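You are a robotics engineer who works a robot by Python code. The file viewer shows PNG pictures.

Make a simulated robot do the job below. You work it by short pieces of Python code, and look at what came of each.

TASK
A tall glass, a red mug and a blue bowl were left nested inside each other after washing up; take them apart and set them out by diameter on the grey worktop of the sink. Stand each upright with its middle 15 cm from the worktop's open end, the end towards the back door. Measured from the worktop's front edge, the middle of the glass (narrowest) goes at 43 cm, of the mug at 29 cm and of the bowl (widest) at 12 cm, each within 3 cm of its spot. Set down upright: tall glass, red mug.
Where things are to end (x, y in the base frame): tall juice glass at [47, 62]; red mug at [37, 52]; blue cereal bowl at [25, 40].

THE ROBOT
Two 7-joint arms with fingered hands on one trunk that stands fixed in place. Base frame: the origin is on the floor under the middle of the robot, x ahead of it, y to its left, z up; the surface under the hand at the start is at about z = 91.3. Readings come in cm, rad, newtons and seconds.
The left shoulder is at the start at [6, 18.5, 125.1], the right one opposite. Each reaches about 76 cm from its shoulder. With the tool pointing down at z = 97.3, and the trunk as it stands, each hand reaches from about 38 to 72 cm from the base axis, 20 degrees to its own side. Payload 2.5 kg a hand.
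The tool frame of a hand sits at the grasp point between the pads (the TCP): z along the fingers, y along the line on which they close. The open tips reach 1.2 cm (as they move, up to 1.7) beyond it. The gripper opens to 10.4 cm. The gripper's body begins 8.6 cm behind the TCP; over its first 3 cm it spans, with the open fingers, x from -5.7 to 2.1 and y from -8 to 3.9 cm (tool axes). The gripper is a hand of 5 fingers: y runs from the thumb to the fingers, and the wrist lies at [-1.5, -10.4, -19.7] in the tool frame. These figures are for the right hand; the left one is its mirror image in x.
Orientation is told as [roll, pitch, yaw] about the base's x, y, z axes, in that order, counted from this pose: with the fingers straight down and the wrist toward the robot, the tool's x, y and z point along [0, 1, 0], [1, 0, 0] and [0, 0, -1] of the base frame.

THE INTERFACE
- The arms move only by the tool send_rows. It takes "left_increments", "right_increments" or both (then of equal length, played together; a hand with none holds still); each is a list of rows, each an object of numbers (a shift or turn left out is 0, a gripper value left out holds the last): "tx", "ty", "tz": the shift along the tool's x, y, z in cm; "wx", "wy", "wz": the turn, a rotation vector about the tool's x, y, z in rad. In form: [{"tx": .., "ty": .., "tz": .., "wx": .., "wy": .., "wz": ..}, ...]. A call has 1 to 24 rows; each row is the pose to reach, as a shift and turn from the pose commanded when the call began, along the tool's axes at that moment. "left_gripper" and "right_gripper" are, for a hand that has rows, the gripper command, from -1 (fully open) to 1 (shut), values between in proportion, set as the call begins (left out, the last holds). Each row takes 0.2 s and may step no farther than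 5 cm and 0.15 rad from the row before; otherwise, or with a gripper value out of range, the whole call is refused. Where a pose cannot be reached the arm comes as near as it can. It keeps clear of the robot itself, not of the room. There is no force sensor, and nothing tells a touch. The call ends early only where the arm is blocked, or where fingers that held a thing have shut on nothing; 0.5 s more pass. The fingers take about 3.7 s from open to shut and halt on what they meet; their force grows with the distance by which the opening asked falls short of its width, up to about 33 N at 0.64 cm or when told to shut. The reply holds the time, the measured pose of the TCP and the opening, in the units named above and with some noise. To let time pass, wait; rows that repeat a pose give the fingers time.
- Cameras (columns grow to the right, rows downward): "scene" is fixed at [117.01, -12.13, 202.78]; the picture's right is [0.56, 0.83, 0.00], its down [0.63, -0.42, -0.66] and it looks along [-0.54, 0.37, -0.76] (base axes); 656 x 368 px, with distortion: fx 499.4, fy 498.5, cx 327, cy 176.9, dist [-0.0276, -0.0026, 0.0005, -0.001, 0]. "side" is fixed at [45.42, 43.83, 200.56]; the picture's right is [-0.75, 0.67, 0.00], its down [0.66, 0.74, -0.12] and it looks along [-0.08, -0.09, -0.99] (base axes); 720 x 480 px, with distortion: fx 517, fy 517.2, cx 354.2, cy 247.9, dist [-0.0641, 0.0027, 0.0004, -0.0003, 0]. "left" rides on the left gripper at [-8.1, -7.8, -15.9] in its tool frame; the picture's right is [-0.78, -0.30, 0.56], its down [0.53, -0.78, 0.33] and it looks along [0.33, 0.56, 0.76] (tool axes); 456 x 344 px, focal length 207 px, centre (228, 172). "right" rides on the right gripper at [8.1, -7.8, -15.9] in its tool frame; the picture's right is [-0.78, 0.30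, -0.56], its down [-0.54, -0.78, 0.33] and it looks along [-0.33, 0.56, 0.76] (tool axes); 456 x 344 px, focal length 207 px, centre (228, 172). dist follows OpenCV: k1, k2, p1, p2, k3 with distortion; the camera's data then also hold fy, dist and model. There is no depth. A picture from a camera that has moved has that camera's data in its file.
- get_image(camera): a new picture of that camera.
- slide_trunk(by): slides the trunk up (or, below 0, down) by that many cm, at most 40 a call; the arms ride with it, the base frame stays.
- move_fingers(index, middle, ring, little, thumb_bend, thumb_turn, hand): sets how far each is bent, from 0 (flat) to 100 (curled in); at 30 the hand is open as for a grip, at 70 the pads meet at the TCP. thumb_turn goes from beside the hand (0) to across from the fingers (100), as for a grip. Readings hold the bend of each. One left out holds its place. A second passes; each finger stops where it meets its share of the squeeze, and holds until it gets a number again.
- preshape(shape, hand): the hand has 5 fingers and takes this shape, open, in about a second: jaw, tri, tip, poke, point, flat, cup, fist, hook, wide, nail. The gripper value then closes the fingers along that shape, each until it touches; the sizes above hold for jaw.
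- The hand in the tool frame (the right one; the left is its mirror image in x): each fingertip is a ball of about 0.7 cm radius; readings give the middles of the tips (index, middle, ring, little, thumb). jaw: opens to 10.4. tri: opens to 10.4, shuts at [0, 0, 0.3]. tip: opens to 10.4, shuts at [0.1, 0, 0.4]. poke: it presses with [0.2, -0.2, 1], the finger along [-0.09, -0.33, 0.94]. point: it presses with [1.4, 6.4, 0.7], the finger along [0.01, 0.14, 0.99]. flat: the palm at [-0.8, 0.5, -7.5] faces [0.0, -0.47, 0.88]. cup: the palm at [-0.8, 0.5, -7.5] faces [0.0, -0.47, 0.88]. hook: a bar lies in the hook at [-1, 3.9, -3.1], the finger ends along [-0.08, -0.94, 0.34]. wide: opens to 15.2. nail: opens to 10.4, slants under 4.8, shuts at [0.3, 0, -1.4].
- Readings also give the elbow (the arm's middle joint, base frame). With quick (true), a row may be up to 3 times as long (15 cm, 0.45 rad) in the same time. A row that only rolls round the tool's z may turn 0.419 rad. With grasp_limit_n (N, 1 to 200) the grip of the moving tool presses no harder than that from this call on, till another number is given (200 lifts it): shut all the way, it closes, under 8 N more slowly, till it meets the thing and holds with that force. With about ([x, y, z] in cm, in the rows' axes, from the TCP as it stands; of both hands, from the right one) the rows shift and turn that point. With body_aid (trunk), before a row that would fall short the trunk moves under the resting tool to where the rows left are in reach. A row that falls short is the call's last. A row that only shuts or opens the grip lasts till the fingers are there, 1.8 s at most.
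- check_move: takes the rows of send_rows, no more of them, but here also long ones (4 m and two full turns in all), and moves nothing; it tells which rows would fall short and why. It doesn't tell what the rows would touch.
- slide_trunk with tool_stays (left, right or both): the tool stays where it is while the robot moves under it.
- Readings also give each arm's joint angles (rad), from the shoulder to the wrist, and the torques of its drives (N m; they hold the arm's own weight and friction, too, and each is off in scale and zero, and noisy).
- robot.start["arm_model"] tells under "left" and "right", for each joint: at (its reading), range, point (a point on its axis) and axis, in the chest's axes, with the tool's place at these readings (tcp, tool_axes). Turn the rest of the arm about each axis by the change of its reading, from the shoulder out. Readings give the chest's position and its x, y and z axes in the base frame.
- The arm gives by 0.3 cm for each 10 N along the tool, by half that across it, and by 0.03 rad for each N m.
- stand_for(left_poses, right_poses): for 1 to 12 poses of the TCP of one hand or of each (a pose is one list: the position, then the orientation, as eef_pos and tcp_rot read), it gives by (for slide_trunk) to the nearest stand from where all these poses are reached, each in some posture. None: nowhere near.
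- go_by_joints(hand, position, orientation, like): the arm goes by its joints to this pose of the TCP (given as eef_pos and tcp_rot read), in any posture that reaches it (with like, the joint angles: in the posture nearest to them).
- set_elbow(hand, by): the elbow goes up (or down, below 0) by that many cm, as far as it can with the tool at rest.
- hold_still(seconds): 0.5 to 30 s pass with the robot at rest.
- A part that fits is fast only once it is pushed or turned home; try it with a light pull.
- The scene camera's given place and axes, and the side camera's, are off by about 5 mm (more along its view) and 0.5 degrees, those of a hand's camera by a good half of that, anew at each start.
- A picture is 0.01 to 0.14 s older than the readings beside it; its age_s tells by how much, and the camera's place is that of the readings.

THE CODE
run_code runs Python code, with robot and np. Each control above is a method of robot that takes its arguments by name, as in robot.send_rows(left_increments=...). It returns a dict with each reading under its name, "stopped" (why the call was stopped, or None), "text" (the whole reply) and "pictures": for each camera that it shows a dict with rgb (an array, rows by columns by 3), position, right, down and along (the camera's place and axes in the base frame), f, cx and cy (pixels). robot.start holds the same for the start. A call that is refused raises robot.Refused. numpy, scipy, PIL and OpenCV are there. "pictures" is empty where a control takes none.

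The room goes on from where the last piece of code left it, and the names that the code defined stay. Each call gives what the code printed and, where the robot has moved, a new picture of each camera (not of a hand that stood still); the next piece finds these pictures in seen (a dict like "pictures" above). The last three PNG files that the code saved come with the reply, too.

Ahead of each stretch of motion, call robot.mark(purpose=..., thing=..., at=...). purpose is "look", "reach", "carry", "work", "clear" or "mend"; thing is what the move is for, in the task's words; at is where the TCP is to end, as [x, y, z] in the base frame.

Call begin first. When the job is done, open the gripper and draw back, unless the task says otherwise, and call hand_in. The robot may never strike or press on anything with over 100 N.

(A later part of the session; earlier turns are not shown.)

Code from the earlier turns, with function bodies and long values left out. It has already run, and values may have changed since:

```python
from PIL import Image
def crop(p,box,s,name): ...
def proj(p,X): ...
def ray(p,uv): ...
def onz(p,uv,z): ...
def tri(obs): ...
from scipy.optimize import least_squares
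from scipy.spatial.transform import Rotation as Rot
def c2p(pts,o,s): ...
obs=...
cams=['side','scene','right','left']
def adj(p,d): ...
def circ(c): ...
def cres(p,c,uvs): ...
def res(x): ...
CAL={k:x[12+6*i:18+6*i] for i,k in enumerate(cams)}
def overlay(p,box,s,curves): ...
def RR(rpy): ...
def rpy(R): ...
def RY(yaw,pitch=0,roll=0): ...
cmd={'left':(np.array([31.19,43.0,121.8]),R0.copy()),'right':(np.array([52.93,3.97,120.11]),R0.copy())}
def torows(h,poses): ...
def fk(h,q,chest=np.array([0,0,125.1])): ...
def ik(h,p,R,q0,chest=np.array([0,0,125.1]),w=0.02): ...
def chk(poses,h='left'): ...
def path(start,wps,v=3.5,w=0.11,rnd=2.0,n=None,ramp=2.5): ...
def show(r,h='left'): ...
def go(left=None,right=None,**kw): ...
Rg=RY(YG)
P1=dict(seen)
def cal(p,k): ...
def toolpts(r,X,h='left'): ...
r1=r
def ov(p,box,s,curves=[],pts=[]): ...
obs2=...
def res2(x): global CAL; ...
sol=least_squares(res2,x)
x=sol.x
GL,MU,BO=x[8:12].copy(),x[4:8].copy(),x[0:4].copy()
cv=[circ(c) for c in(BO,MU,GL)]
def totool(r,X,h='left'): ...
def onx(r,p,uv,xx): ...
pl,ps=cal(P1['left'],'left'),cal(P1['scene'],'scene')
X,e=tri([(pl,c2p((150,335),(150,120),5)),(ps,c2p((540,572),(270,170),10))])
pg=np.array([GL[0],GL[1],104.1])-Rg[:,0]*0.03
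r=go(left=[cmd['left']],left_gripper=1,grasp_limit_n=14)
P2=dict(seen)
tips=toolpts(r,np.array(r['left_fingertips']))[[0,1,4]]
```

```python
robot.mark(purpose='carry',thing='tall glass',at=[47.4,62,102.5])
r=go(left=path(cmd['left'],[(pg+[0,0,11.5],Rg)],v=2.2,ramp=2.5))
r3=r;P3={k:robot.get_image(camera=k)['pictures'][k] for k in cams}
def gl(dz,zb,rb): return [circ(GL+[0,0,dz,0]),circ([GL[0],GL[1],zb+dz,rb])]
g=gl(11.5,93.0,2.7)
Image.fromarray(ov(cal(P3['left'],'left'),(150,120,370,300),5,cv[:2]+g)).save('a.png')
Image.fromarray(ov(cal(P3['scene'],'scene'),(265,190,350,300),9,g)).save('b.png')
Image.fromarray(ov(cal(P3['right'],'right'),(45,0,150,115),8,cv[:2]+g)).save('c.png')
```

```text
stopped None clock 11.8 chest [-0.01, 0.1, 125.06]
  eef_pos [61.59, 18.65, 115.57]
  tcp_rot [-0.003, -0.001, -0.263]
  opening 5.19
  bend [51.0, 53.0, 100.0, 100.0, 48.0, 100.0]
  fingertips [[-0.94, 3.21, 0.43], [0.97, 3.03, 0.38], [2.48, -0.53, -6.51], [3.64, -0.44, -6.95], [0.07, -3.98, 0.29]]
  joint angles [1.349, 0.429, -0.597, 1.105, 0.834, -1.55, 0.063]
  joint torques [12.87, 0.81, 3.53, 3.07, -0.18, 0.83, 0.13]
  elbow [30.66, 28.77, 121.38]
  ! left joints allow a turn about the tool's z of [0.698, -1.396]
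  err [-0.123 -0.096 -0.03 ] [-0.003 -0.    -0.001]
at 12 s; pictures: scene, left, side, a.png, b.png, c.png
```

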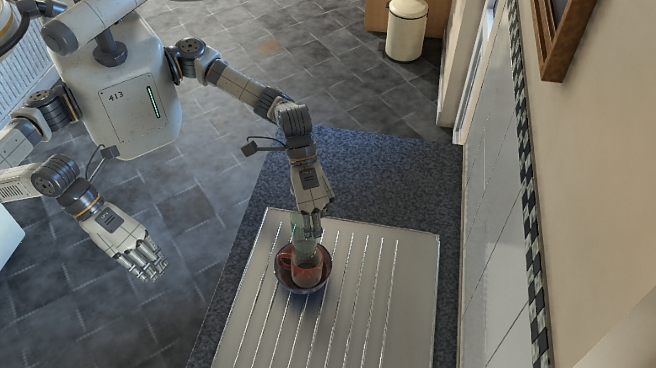

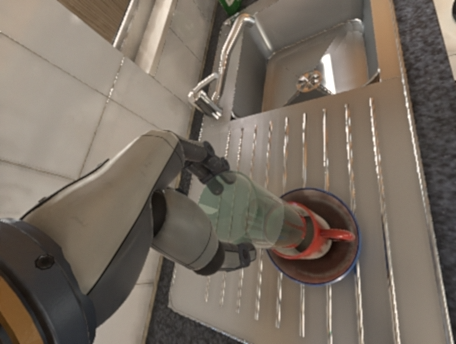

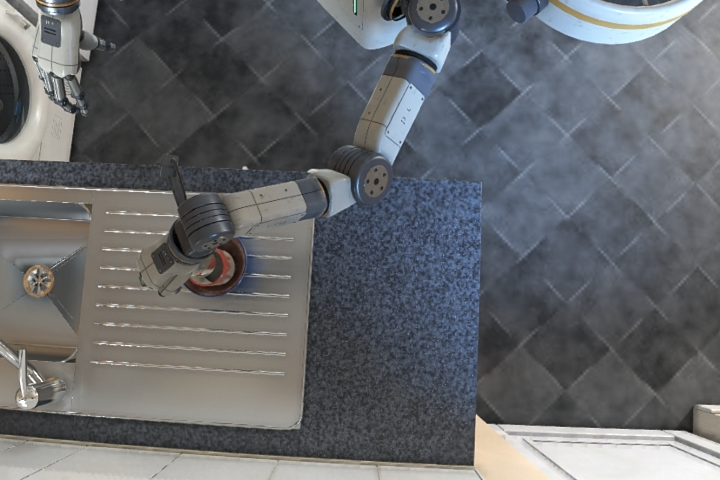

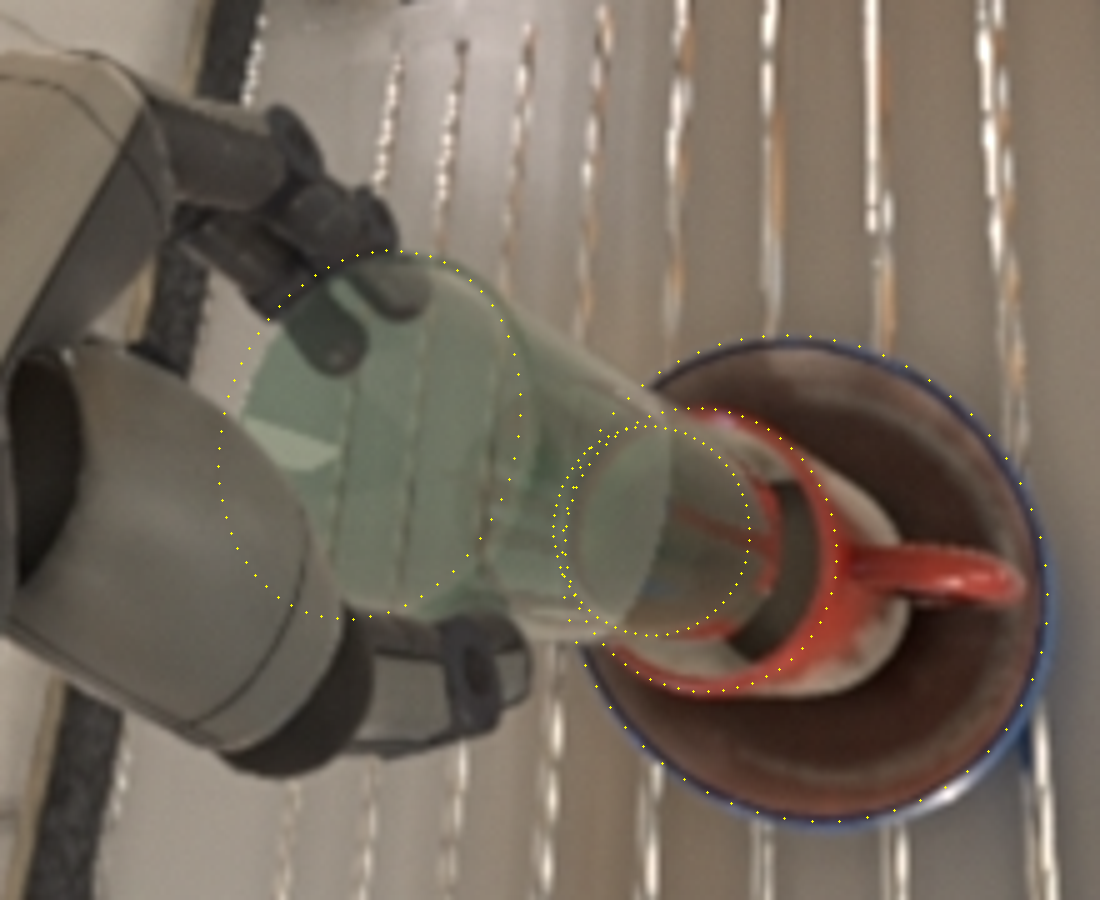

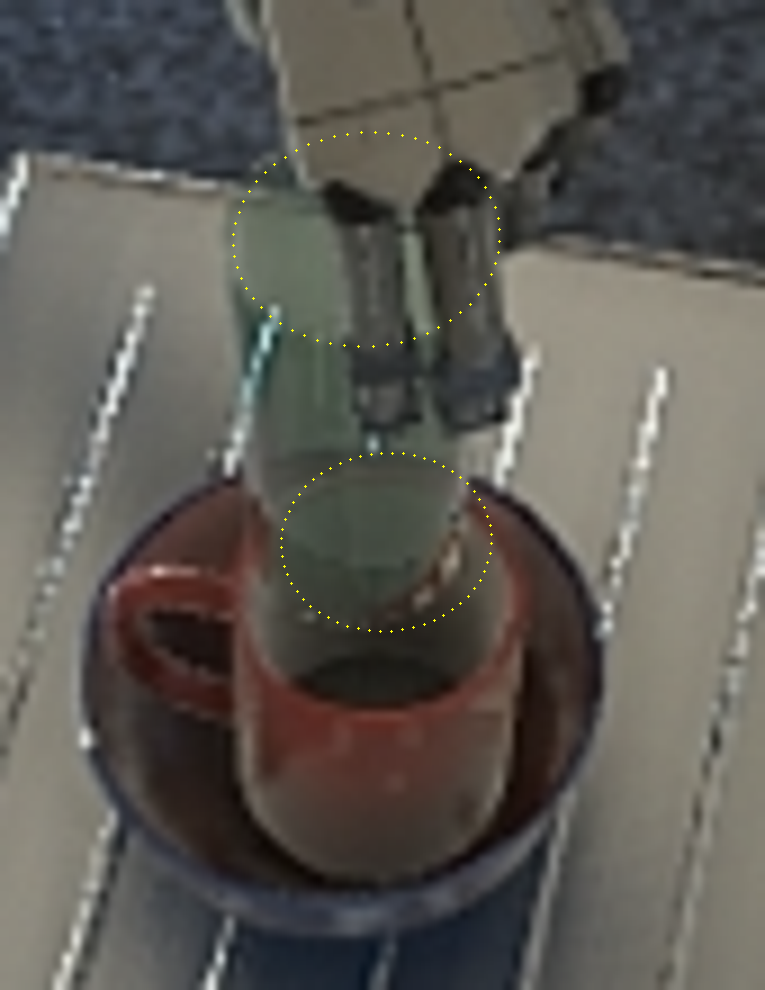

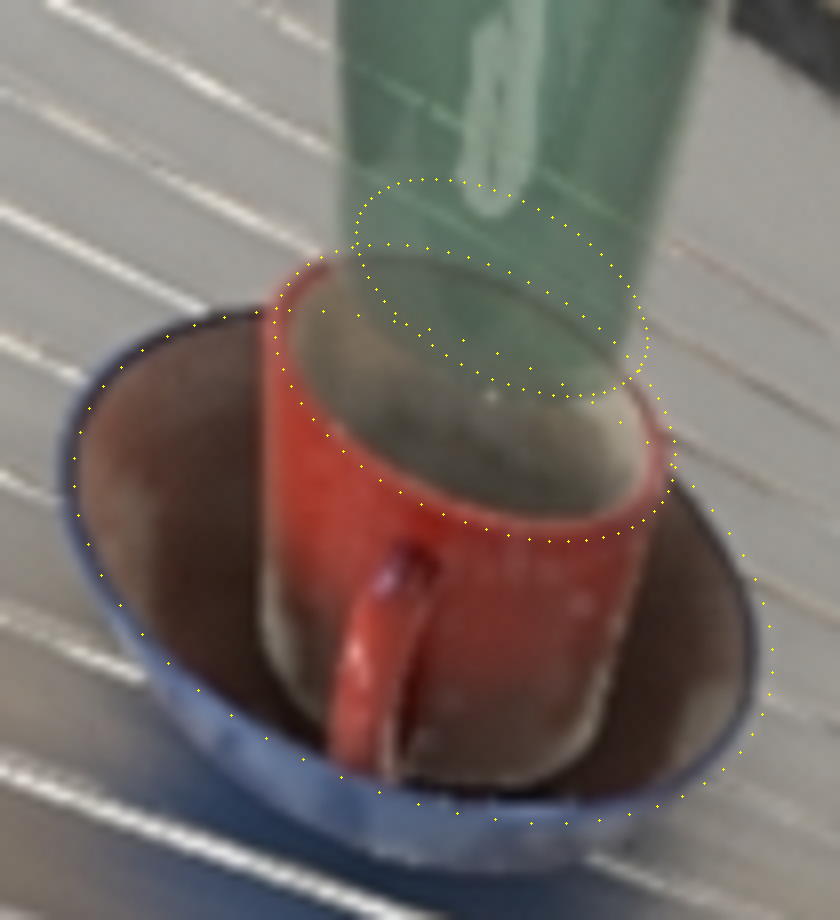

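```python
def fitc(ob,c0,fix={}):
    def f(c):
        r=[]
        for p,uv in ob:r+=cres(p,c,uv)
        return np.r_[r,[(c[i]-v)*30 for i,v in fix.items()]]
    s=least_squares(f,np.array(c0,float));return s.x,np.round(s.fun,1)
ob=[(cal(P3['left'],'left'),c2p([(778,540),(762,480),(738,620),(690,642)],(150,120),5)),
    (cal(P3['scene'],'scene'),c2p(np.array([(258,530),(300,598),(365,612),(430,580),(462,520)])+[6,0],(265,190),9)),
    (cal(P3['right'],'right'),c2p(np.array([(340,250),(372,320),(450,375),(560,402),(620,370)])+[13,-2],(45,0),8))]
gb,e=fitc(ob,[61.5,18.5,104.5,2.7]);print(gb,e,totool(r3,gb[:3]))
gt,e=fitc([(cal(P3['left'],'left'),c2p([(245,410),(290,315),(400,255),(530,400),(515,500),(450,590)],(150,120),5))],[61.6,18.7,117.5,3.13],{3:3.13});print(gt,e,totool(r3,gt[:3]))
g=[circ(gb),circ(gt)]
Image.fromarray(ov(cal(P3['left'],'left'),(180,155,330,270),7,g)).save('a.png')
Image.fromarray(ov(cal(P3['scene'],'scene'),(265,190,350,300),9,g)).save('b.png')
```

```text
[ 61.148  18.294 104.998   2.715] [ 0.8  0.3  0.5  0.4 -1.4 -0.6 -0.1 -0.2  0.5 -1.5 -0.1 -0.1  0.2  0. ] [-0.427 -0.345 10.573]
[ 61.753  18.768 117.126   3.13 ] [-0.6  0.1  0.5 -0.6 -0.1  0.5  0. ] [ 0.152  0.128 -1.557]
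at 12 s; pictures: a.png, b.png
```

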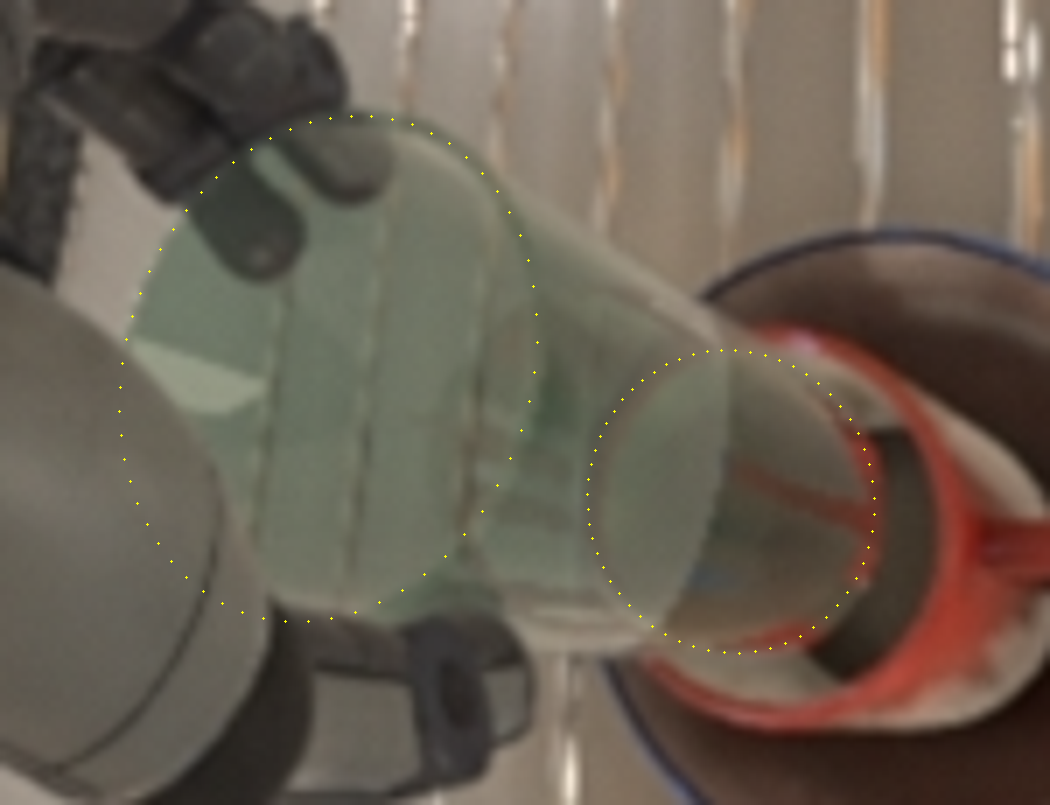

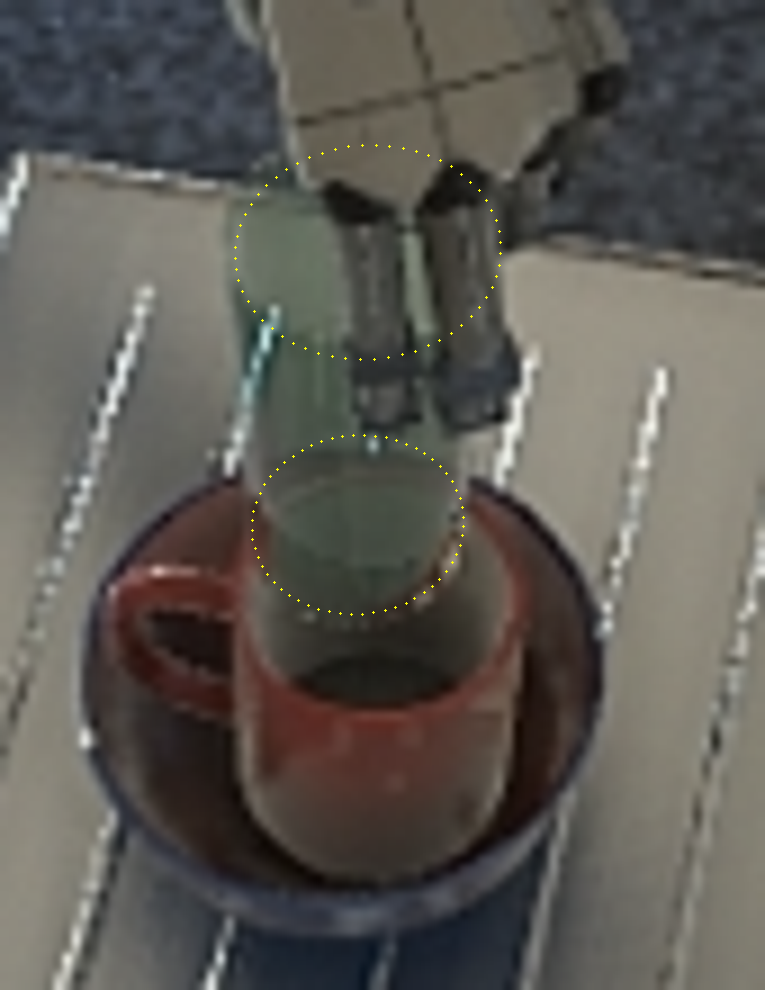

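```python
def level(R,ax):
    a=R@(np.array(ax)/np.linalg.norm(ax));w=np.cross(a,[0,0,-1]);n=np.linalg.norm(w)
    return Rot.from_rotvec(w/n*np.arcsin(n)).as_matrix()@R if n>1e-9 else R
Rp=level(RY(35),[-0.034,-0.028,1]);foot=np.array([-0.42,-0.34,10.6])
TG=np.array([47.4,62.0,91.3]);pp=TG-Rp@foot;print(pp)
ps=path(cmd['left'],[((58.6,28,115.6),RY(-5)),(pp+[0.4,-1.2,5.5],Rp),(pp+[0,0,0.7],Rp)],v=3.3,rnd=2.0,ramp=4.5)
print(len(ps),chk(ps[1::2]+[(pp,Rp),(pp+[0,0,8],Rp),((61.5,18.6,108),RY(-25)),((61.5,18.6,99.7),RY(-25)),((61.5,18.6,108),RY(-25)),((37.4,52,103),RY(40)),((37.4,52,98),RY(40))]))
robot.mark(purpose='carry',thing='tall glass',at=[float(v) for v in pp])
r=go(left=ps)
r4=r;P4={k:robot.get_image(camera=k)['pictures'][k] for k in cams}
f=toolpts(r,foot)[0];print(f)
g=[circ([*f,2.72])]
Image.fromarray(ov(cal(P4['left'],'left'),(180,155,330,270),7,g)).save('a.png')
u=proj(P4['scene'],f)[0].astype(int)
Image.fromarray(ov(cal(P4['scene'],'scene'),(u[0]-45,u[1]-70,u[0]+45,u[1]+30),9,g)).save('b.png')
```

```text
[ 47.401  62.074 101.914]
20 every row is in reach
stopped None clock 16.2 chest [-0.01, 0.11, 125.05]
  eef_pos [47.37, 62.06, 102.7]
  tcp_rot [0.037, -0.031, 0.608]
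  opening 5.19
  bend [51.0, 53.0, 100.0, 100.0, 48.0, 100.0]
  fingertips [[-0.96, 3.18, 0.44], [0.81, 2.99, 0.36], [2.56, -0.46, -6.59], [3.64, -0.44, -6.95], [-0.01, -3.93, 0.35]]
  joint angles [0.799, 1.105, -0.253, 0.881, 0.834, -1.117, 0.093]
  joint torques [8.61, 7.42, 3.41, 3.07, -0.29, 0.86, 0.13]
  elbow [16.46, 42.25, 117.64]
  ! left joints allow a turn about the tool's z of [0.349, -1.047]
  err [-0.031 -0.014  0.086] [ 0.004 -0.001 -0.002]
[47.377 62.031 92.086]
at 16 s; pictures: scene, left, side, a.png, b.png
```

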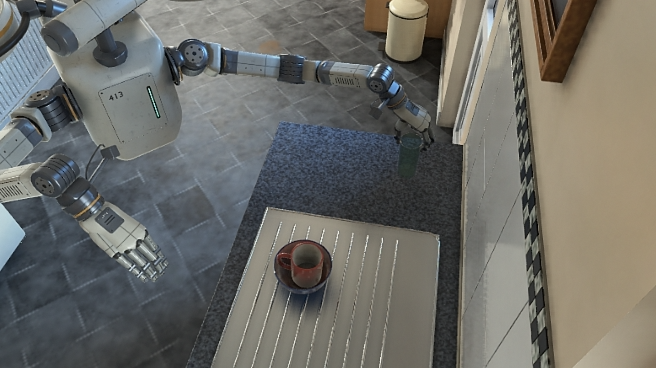

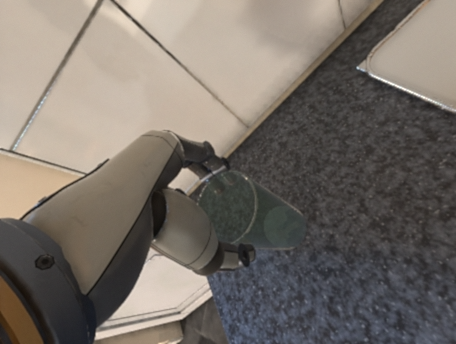

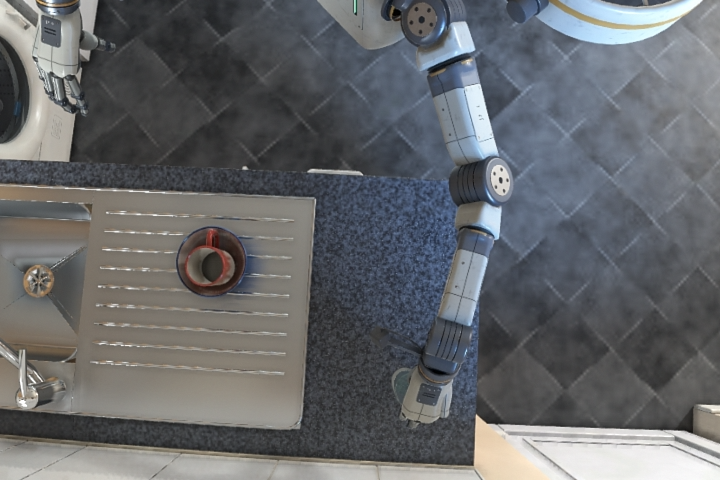

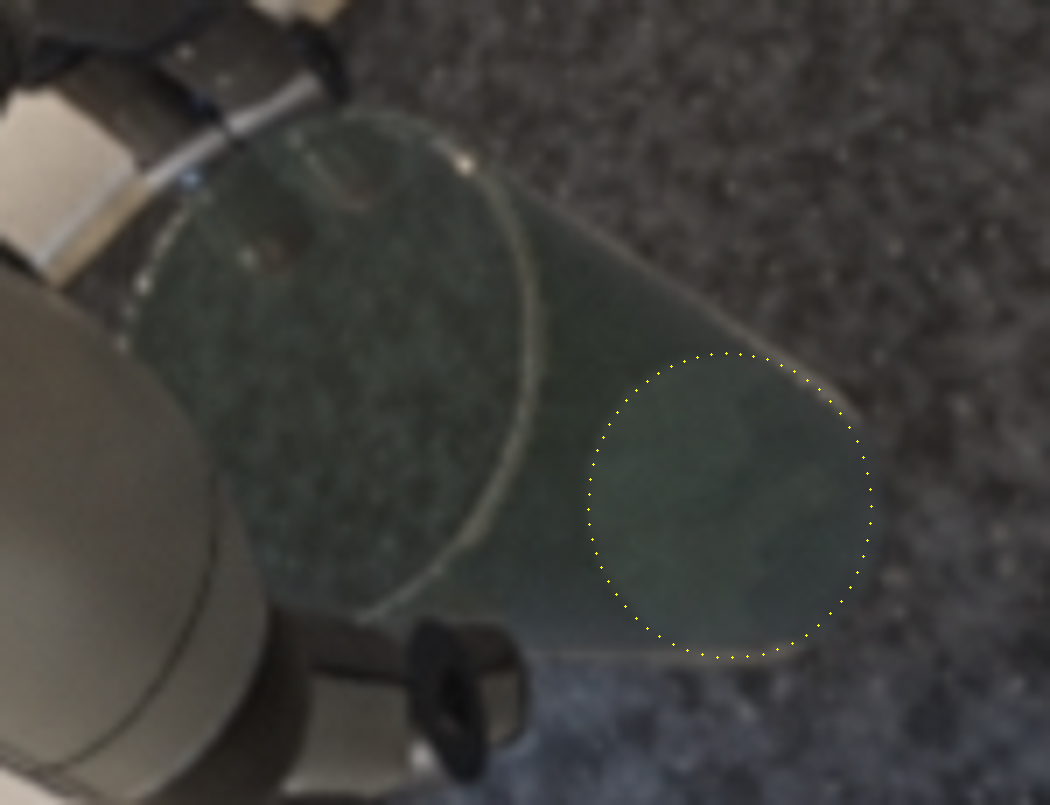

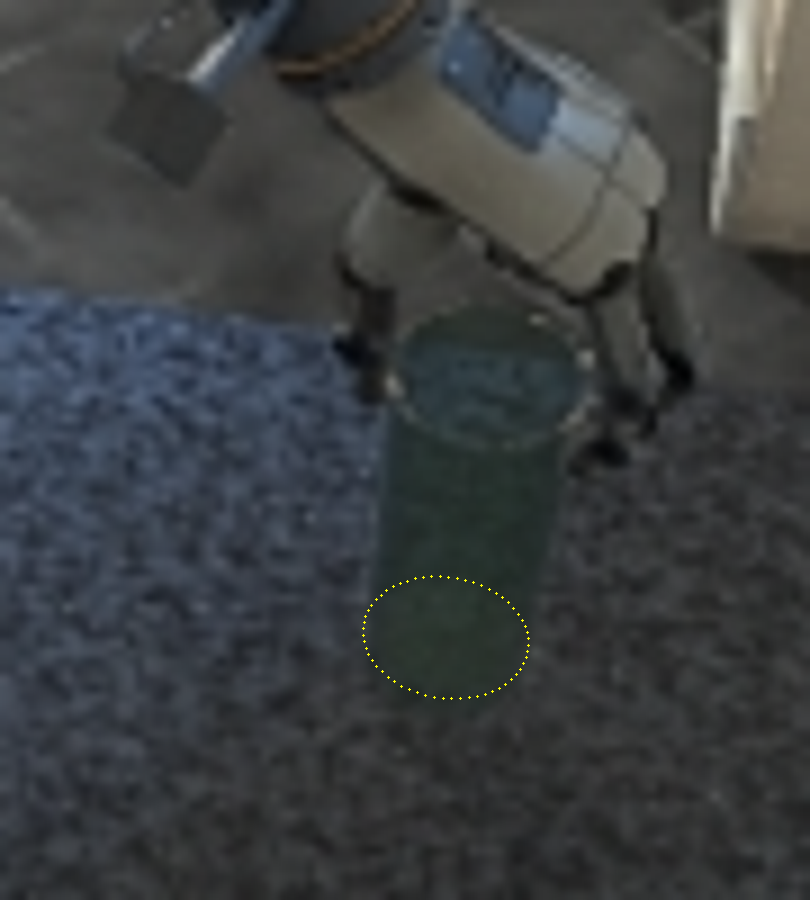

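```python
r=go(left=path(cmd['left'],[(pp+[0,0,-0.1],Rp)],n=3,ramp=1.5))
```

```text
stopped None clock 17.1 chest [-0.05, 0.06, 125.07]
  eef_pos [47.46, 62.17, 102.22]
  tcp_rot [0.035, -0.033, 0.609]
  opening 5.19
  bend [51.0, 53.0, 100.0, 100.0, 48.0, 100.0]
  fingertips [[-0.96, 3.18, 0.44], [0.82, 2.86, 0.4], [2.56, -0.46, -6.59], [3.64, -0.44, -6.95], [-0.01, -3.93, 0.35]]
  joint angles [0.791, 1.101, -0.251, 0.876, 0.834, -1.105, 0.093]
  joint torques [5.94, 5.27, 1.86, 0.84, -0.27, 0.14, 0.01]
  elbow [16.19, 42.01, 117.59]
  ! left joints allow a turn about the tool's z of [0.349, -1.047]
  err [0.059 0.096 0.406] [ 0.004 -0.004 -0.001]
at 17 s; pictures: scene, left, side
```

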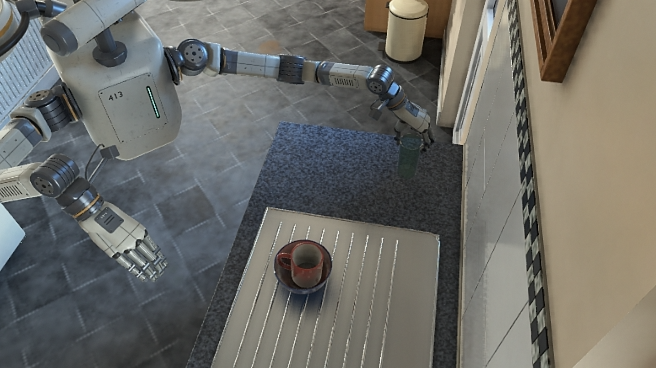

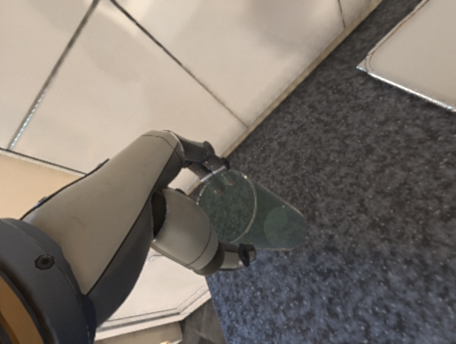

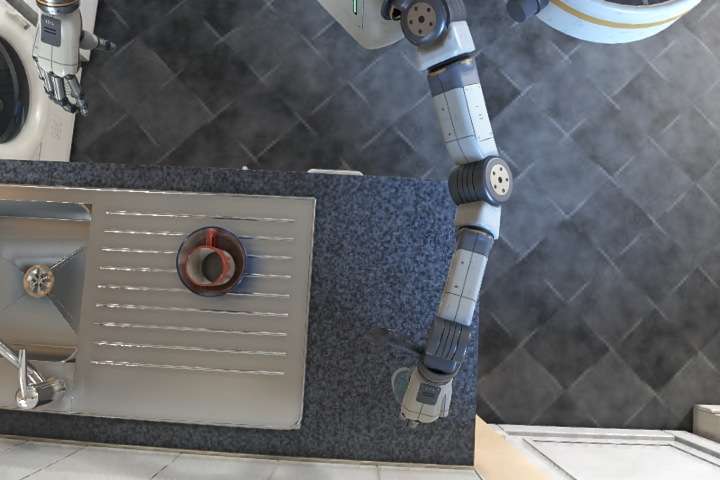

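```python
Rm=RY(-28);pm=np.array([MU[0],MU[1],99.7])
robot.mark(purpose='clear',thing='tall glass',at=[float(v) for v in pp+[0,0,8]])
r=go(left=[cmd['left']],left_gripper=-1)
robot.mark(purpose='reach',thing='red mug',at=[float(v) for v in pm])
ps=path(cmd['left'],[(pp+[0,0,8.5],Rp),(pm+[-1.2,4,9.5],RY(-25)),(pm+[0,0,5.5],Rm)],v=3.9,w=0.12,rnd=1.7,ramp=3)
print(len(ps),np.array([p for p,_ in ps])[:7])
r=go(left=ps)
r5=r;P5={k:robot.get_image(camera=k)['pictures'][k] for k in cams}
tips=toolpts(r,np.array(r['left_fingertips']))[[0,1,4]]
Image.fromarray(ov(cal(P5['left'],'left'),(150,120,370,300),5,cv[:2],tips)).save('a.png')
g=[circ([*TG,2.72]),circ([TG[0],TG[1],104.1,3.13])]
Image.fromarray(np.hstack([ov(cal(P5['side'],'side'),(375,350,445,420),9,g),ov(cal(P5['scene'],'scene'),(375,122,445,192),9,g)])).save('b.png')
Image.fromarray(ov(cal(P5['right'],'right'),(45,0,150,115),8,cv[:2],tips)).save('c.png')
```

```text
stopped None clock 18.8 chest [-0.03, 0.09, 125.06]
  eef_pos [47.32, 62.09, 101.75]
  tcp_rot [0.037, -0.029, 0.609]
  opening 10.18
  bend [30.0, 30.0, 95.0, 96.0, 22.0, 97.0]
  fingertips [[-0.89, 5.87, 0.26], [0.93, 5.94, 0.48], [2.52, -0.76, -5.59], [3.65, -0.8, -6.27], [0.03, -5.99, 0.09]]
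  joint angles [0.777, 1.1, -0.25, 0.88, 0.836, -1.1, 0.098]
  joint torques [7.25, 7.29, 3.03, 2.44, -0.23, 0.62, 0.08]
  elbow [16.31, 42.23, 117.36]
  ! left joints allow a turn about the tool's z of [0.349, -1.047]
  err [-0.081  0.016 -0.064] [ 0.003  0.001 -0.001]
17 [[ 47.401  62.074 102.719]
 [ 47.401  62.073 104.919]
 [ 47.432  61.979 108.31 ]
 [ 48.02   60.177 110.24 ]
 [ 49.188  56.598 110.245]
 [ 50.391  52.909 110.132]
 [ 51.595  49.22  110.018]]
stopped None clock 22.7 chest [0.07, -0.04, 125.01]
  eef_pos [61.53, 18.73, 105.18]
  tcp_rot [0.004, 0.002, -0.488]
  opening 10.17
  bend [30.0, 30.0, 95.0, 96.0, 22.0, 97.0]
  fingertips [[-0.89, 5.87, 0.26], [0.87, 5.86, 0.43], [2.49, -0.65, -5.55], [3.65, -0.8, -6.27], [-0.03, -5.94, 0.21]]
  joint angles [1.126, 0.459, -0.579, 1.086, 0.934, -1.349, -0.223]
  joint torques [11.44, 1.37, 3.45, 3.01, 0.05, 0.62, 0.13]
  elbow [28.98, 29.48, 115.88]
  ! left joints allow a turn about the tool's z of [0.524, -1.745]
  err [ 0.057  0.106 -0.02 ] [ 0.004 -0.     0.001]
at 23 s; pictures: scene, left, side, a.png, b.png, c.png
```

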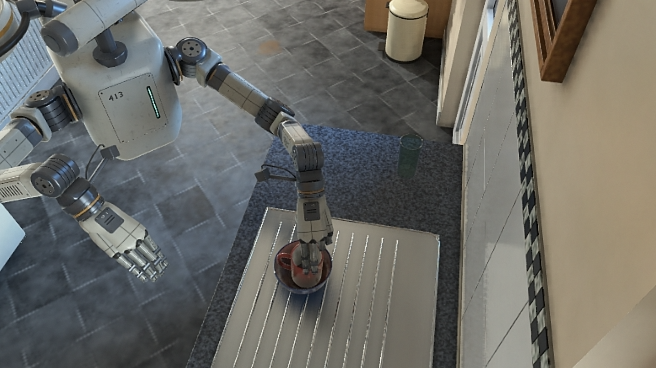

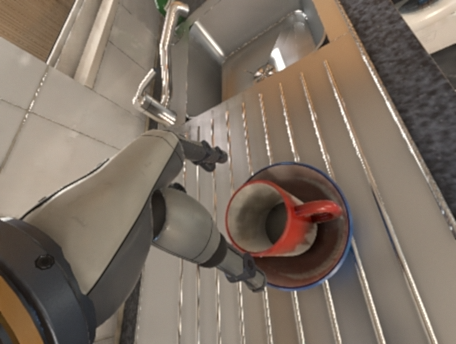

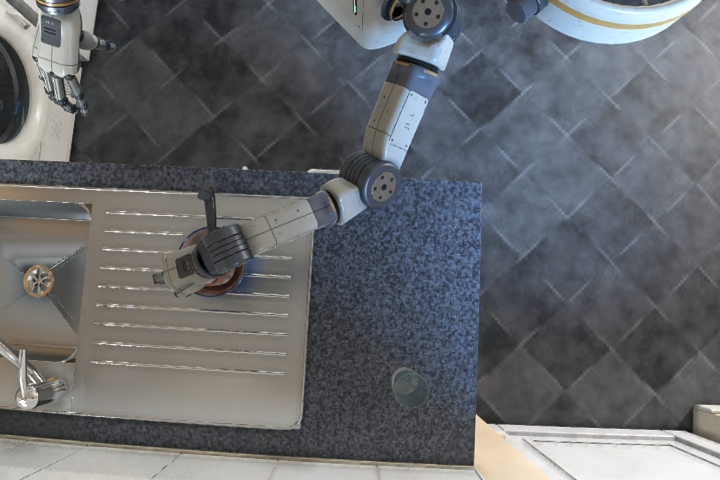

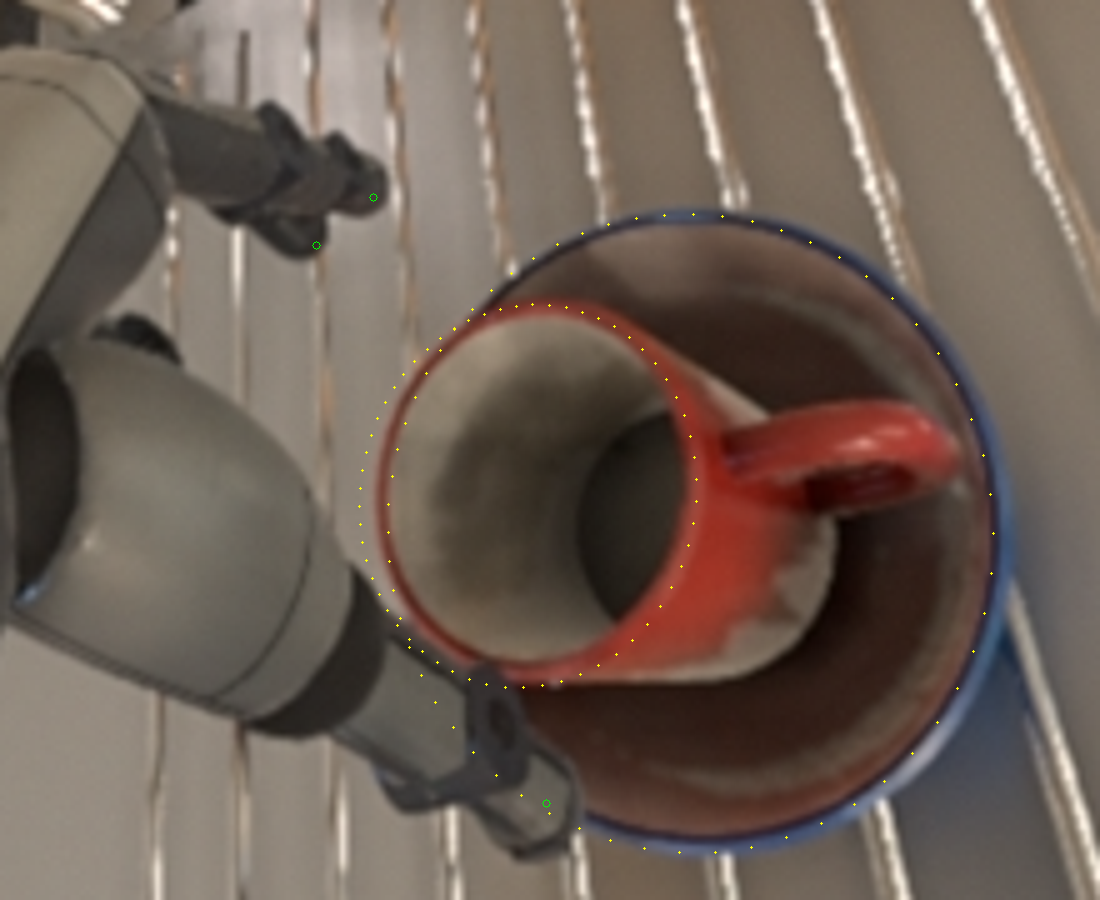

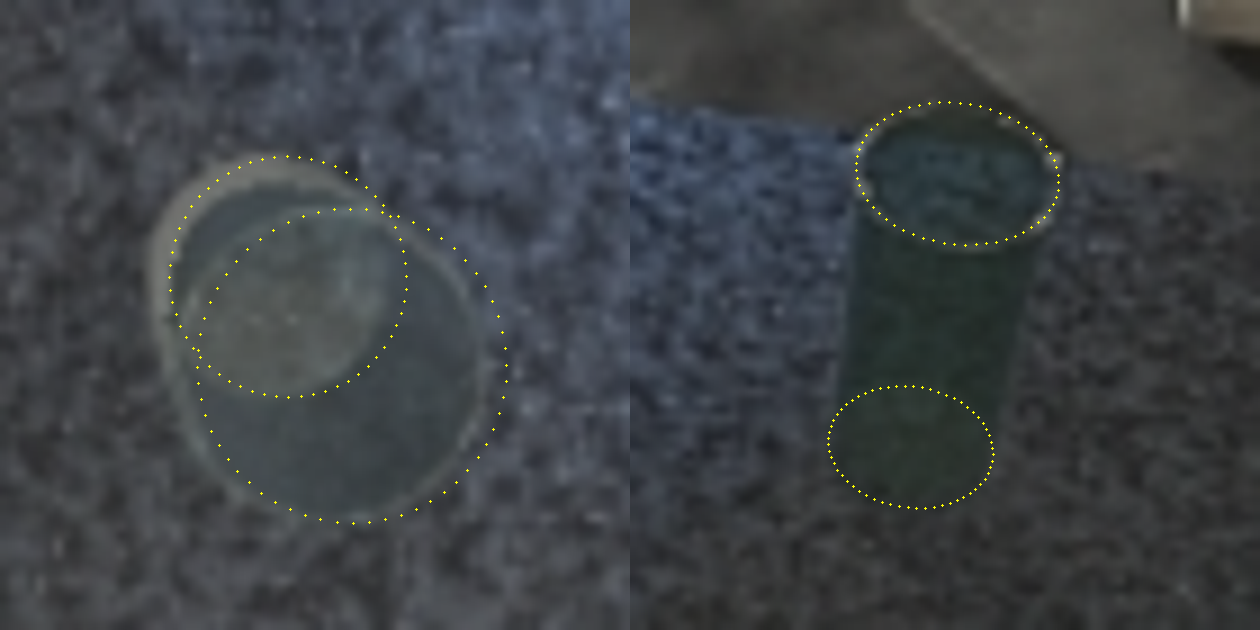

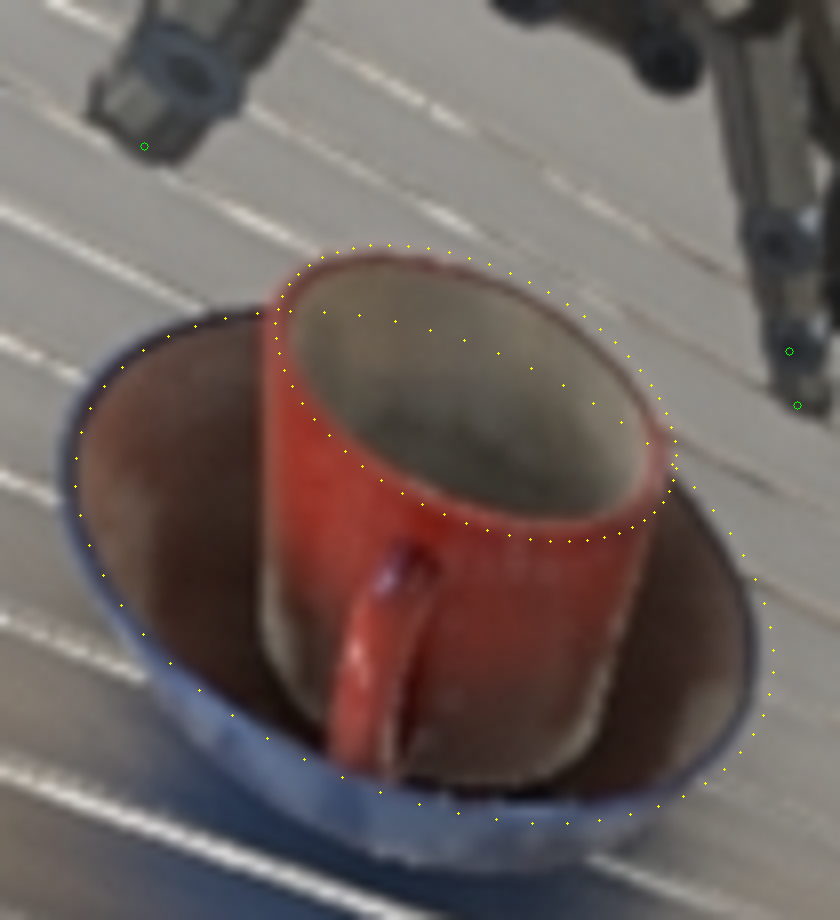

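```python
pm=np.array([MU[0],MU[1],99.7])-0.2*Rm[:,0]
robot.mark(purpose='reach',thing='red mug',at=[float(v) for v in pm])
r=go(left=path(cmd['left'],[(pm,Rm)],v=2.2,ramp=2))
r=go(left=[cmd['left']],left_gripper=1,grasp_limit_n=18)
r6=r;P6={k:robot.get_image(camera=k)['pictures'][k] for k in cams}
tips=toolpts(r,np.array(r['left_fingertips']))[[0,1,4]]
Image.fromarray(ov(cal(P6['left'],'left'),(150,120,370,300),5,cv[:2],tips)).save('a.png')
Image.fromarray(ov(cal(P6['right'],'right'),(45,0,150,115),8,cv[:2],tips)).save('c.png')
```

```text
stopped None clock 24.1 chest [0.07, -0.04, 125.01]
  eef_pos [61.34, 18.39, 99.79]
  tcp_rot [0.004, 0.002, -0.486]
  opening 10.17
  bend [30.0, 30.0, 95.0, 96.0, 22.0, 97.0]
  fingertips [[-0.89, 5.87, 0.26], [0.87, 5.86, 0.43], [2.49, -0.65, -5.55], [3.65, -0.8, -6.27], [-0.03, -5.94, 0.21]]
  joint angles [1.014, 0.452, -0.583, 1.079, 0.911, -1.236, -0.248]
  joint torques [12.04, 0.59, 3.35, 2.53, 0.16, 0.68, 0.05]
  elbow [27.93, 29.43, 113.03]
  ! left joints allow a turn about the tool's z of [0.524, -1.745]
  err [-0.039 -0.058  0.09 ] [ 0.004 -0.     0.003]
stopped None clock 26.2 chest [0.09, -0.05, 125.01]
  eef_pos [61.47, 18.39, 99.77]
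  tcp_rot [0.003, -0.002, -0.488]
  opening 7.52
  bend [46.0, 46.0, 99.0, 100.0, 36.0, 98.0]
  fingertips [[-0.89, 3.89, 0.44], [0.91, 3.82, 0.34], [2.5, -0.78, -6.11], [3.53, -0.84, -6.68], [-0.02, -4.7, 0.34]]
  joint angles [1.014, 0.452, -0.583, 1.08, 0.911, -1.234, -0.244]
  joint torques [10.77, 2.04, 3.01, 2.75, -0.17, 0.35, 0.07]
  elbow [27.93, 29.43, 113.03]
  ! left joints allow a turn about the tool's z of [0.524, -1.745]
  err [ 0.091 -0.058  0.07 ] [ 0.002 -0.003  0.001]
at 26 s; pictures: scene, left, side, a.png, c.png
```

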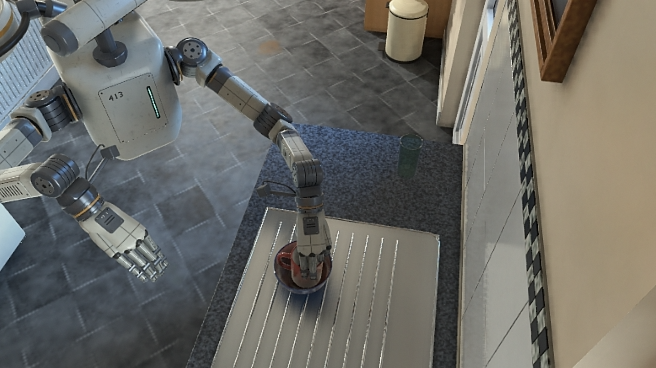

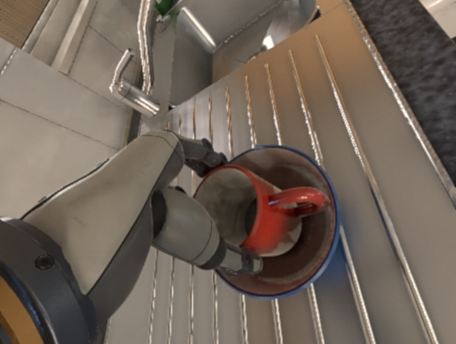

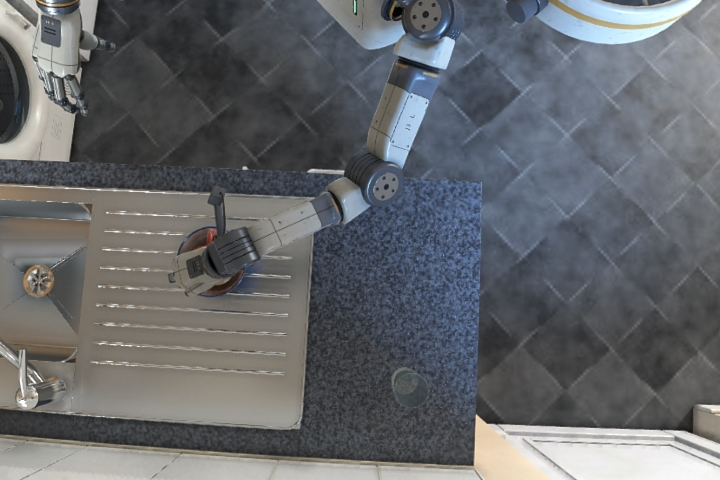

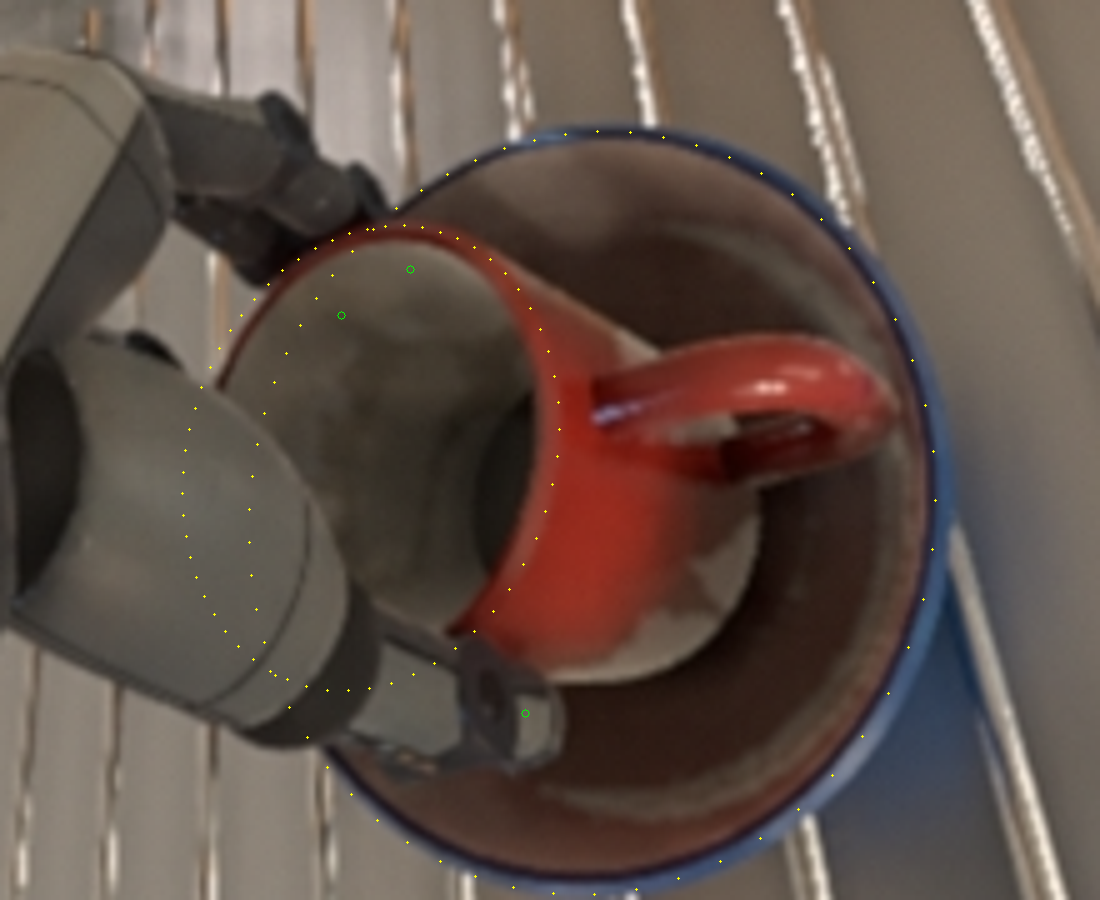

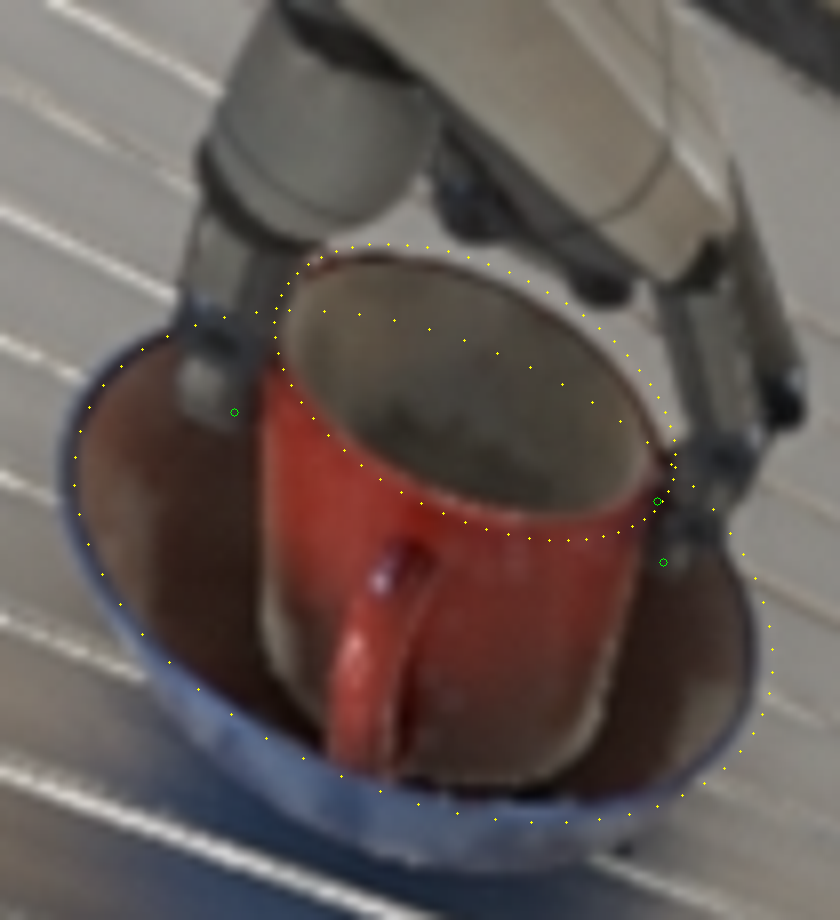

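```python
robot.mark(purpose='carry',thing='red mug',at=[37.4,52,98.6])
r=go(left=path(cmd['left'],[(pm+[0,0,8],Rm)],v=2.0,ramp=2.5))
r7=r;P7={k:robot.get_image(camera=k)['pictures'][k] for k in cams}
g=[circ(MU+[0,0,8,0]),circ([MU[0],MU[1],92.6+8,3.8])]
Image.fromarray(ov(cal(P7['left'],'left'),(150,120,370,300),5,g)).save('a.png')
Image.fromarray(ov(cal(P7['scene'],'scene'),(265,190,350,300),9,g)).save('b.png')
Image.fromarray(ov(cal(P7['right'],'right'),(45,0,150,115),8,g)).save('c.png')
```

```text
stopped None clock 27.7 chest [0.1, -0.04, 125.01]
  eef_pos [61.46, 18.48, 107.69]
  tcp_rot [0.003, 0.0, -0.488]
  opening 7.49
  bend [46.0, 47.0, 100.0, 100.0, 37.0, 99.0]
  fingertips [[-0.9, 3.74, 0.47], [0.91, 3.82, 0.34], [2.48, -0.52, -6.6], [3.71, -0.47, -7.02], [0.02, -4.87, 0.4]]
  joint angles [1.171, 0.454, -0.565, 1.103, 0.93, -1.41, -0.201]
  joint torques [13.21, 0.47, 3.67, 3.41, 0.12, 0.78, 0.18]
  elbow [29.25, 29.22, 116.98]
  ! left joints allow a turn about the tool's z of [0.524, -1.745]
  err [ 0.081  0.032 -0.01 ] [ 0.003 -0.001  0.001]
at 28 s; pictures: scene, left, side, a.png, b.png, c.png
```

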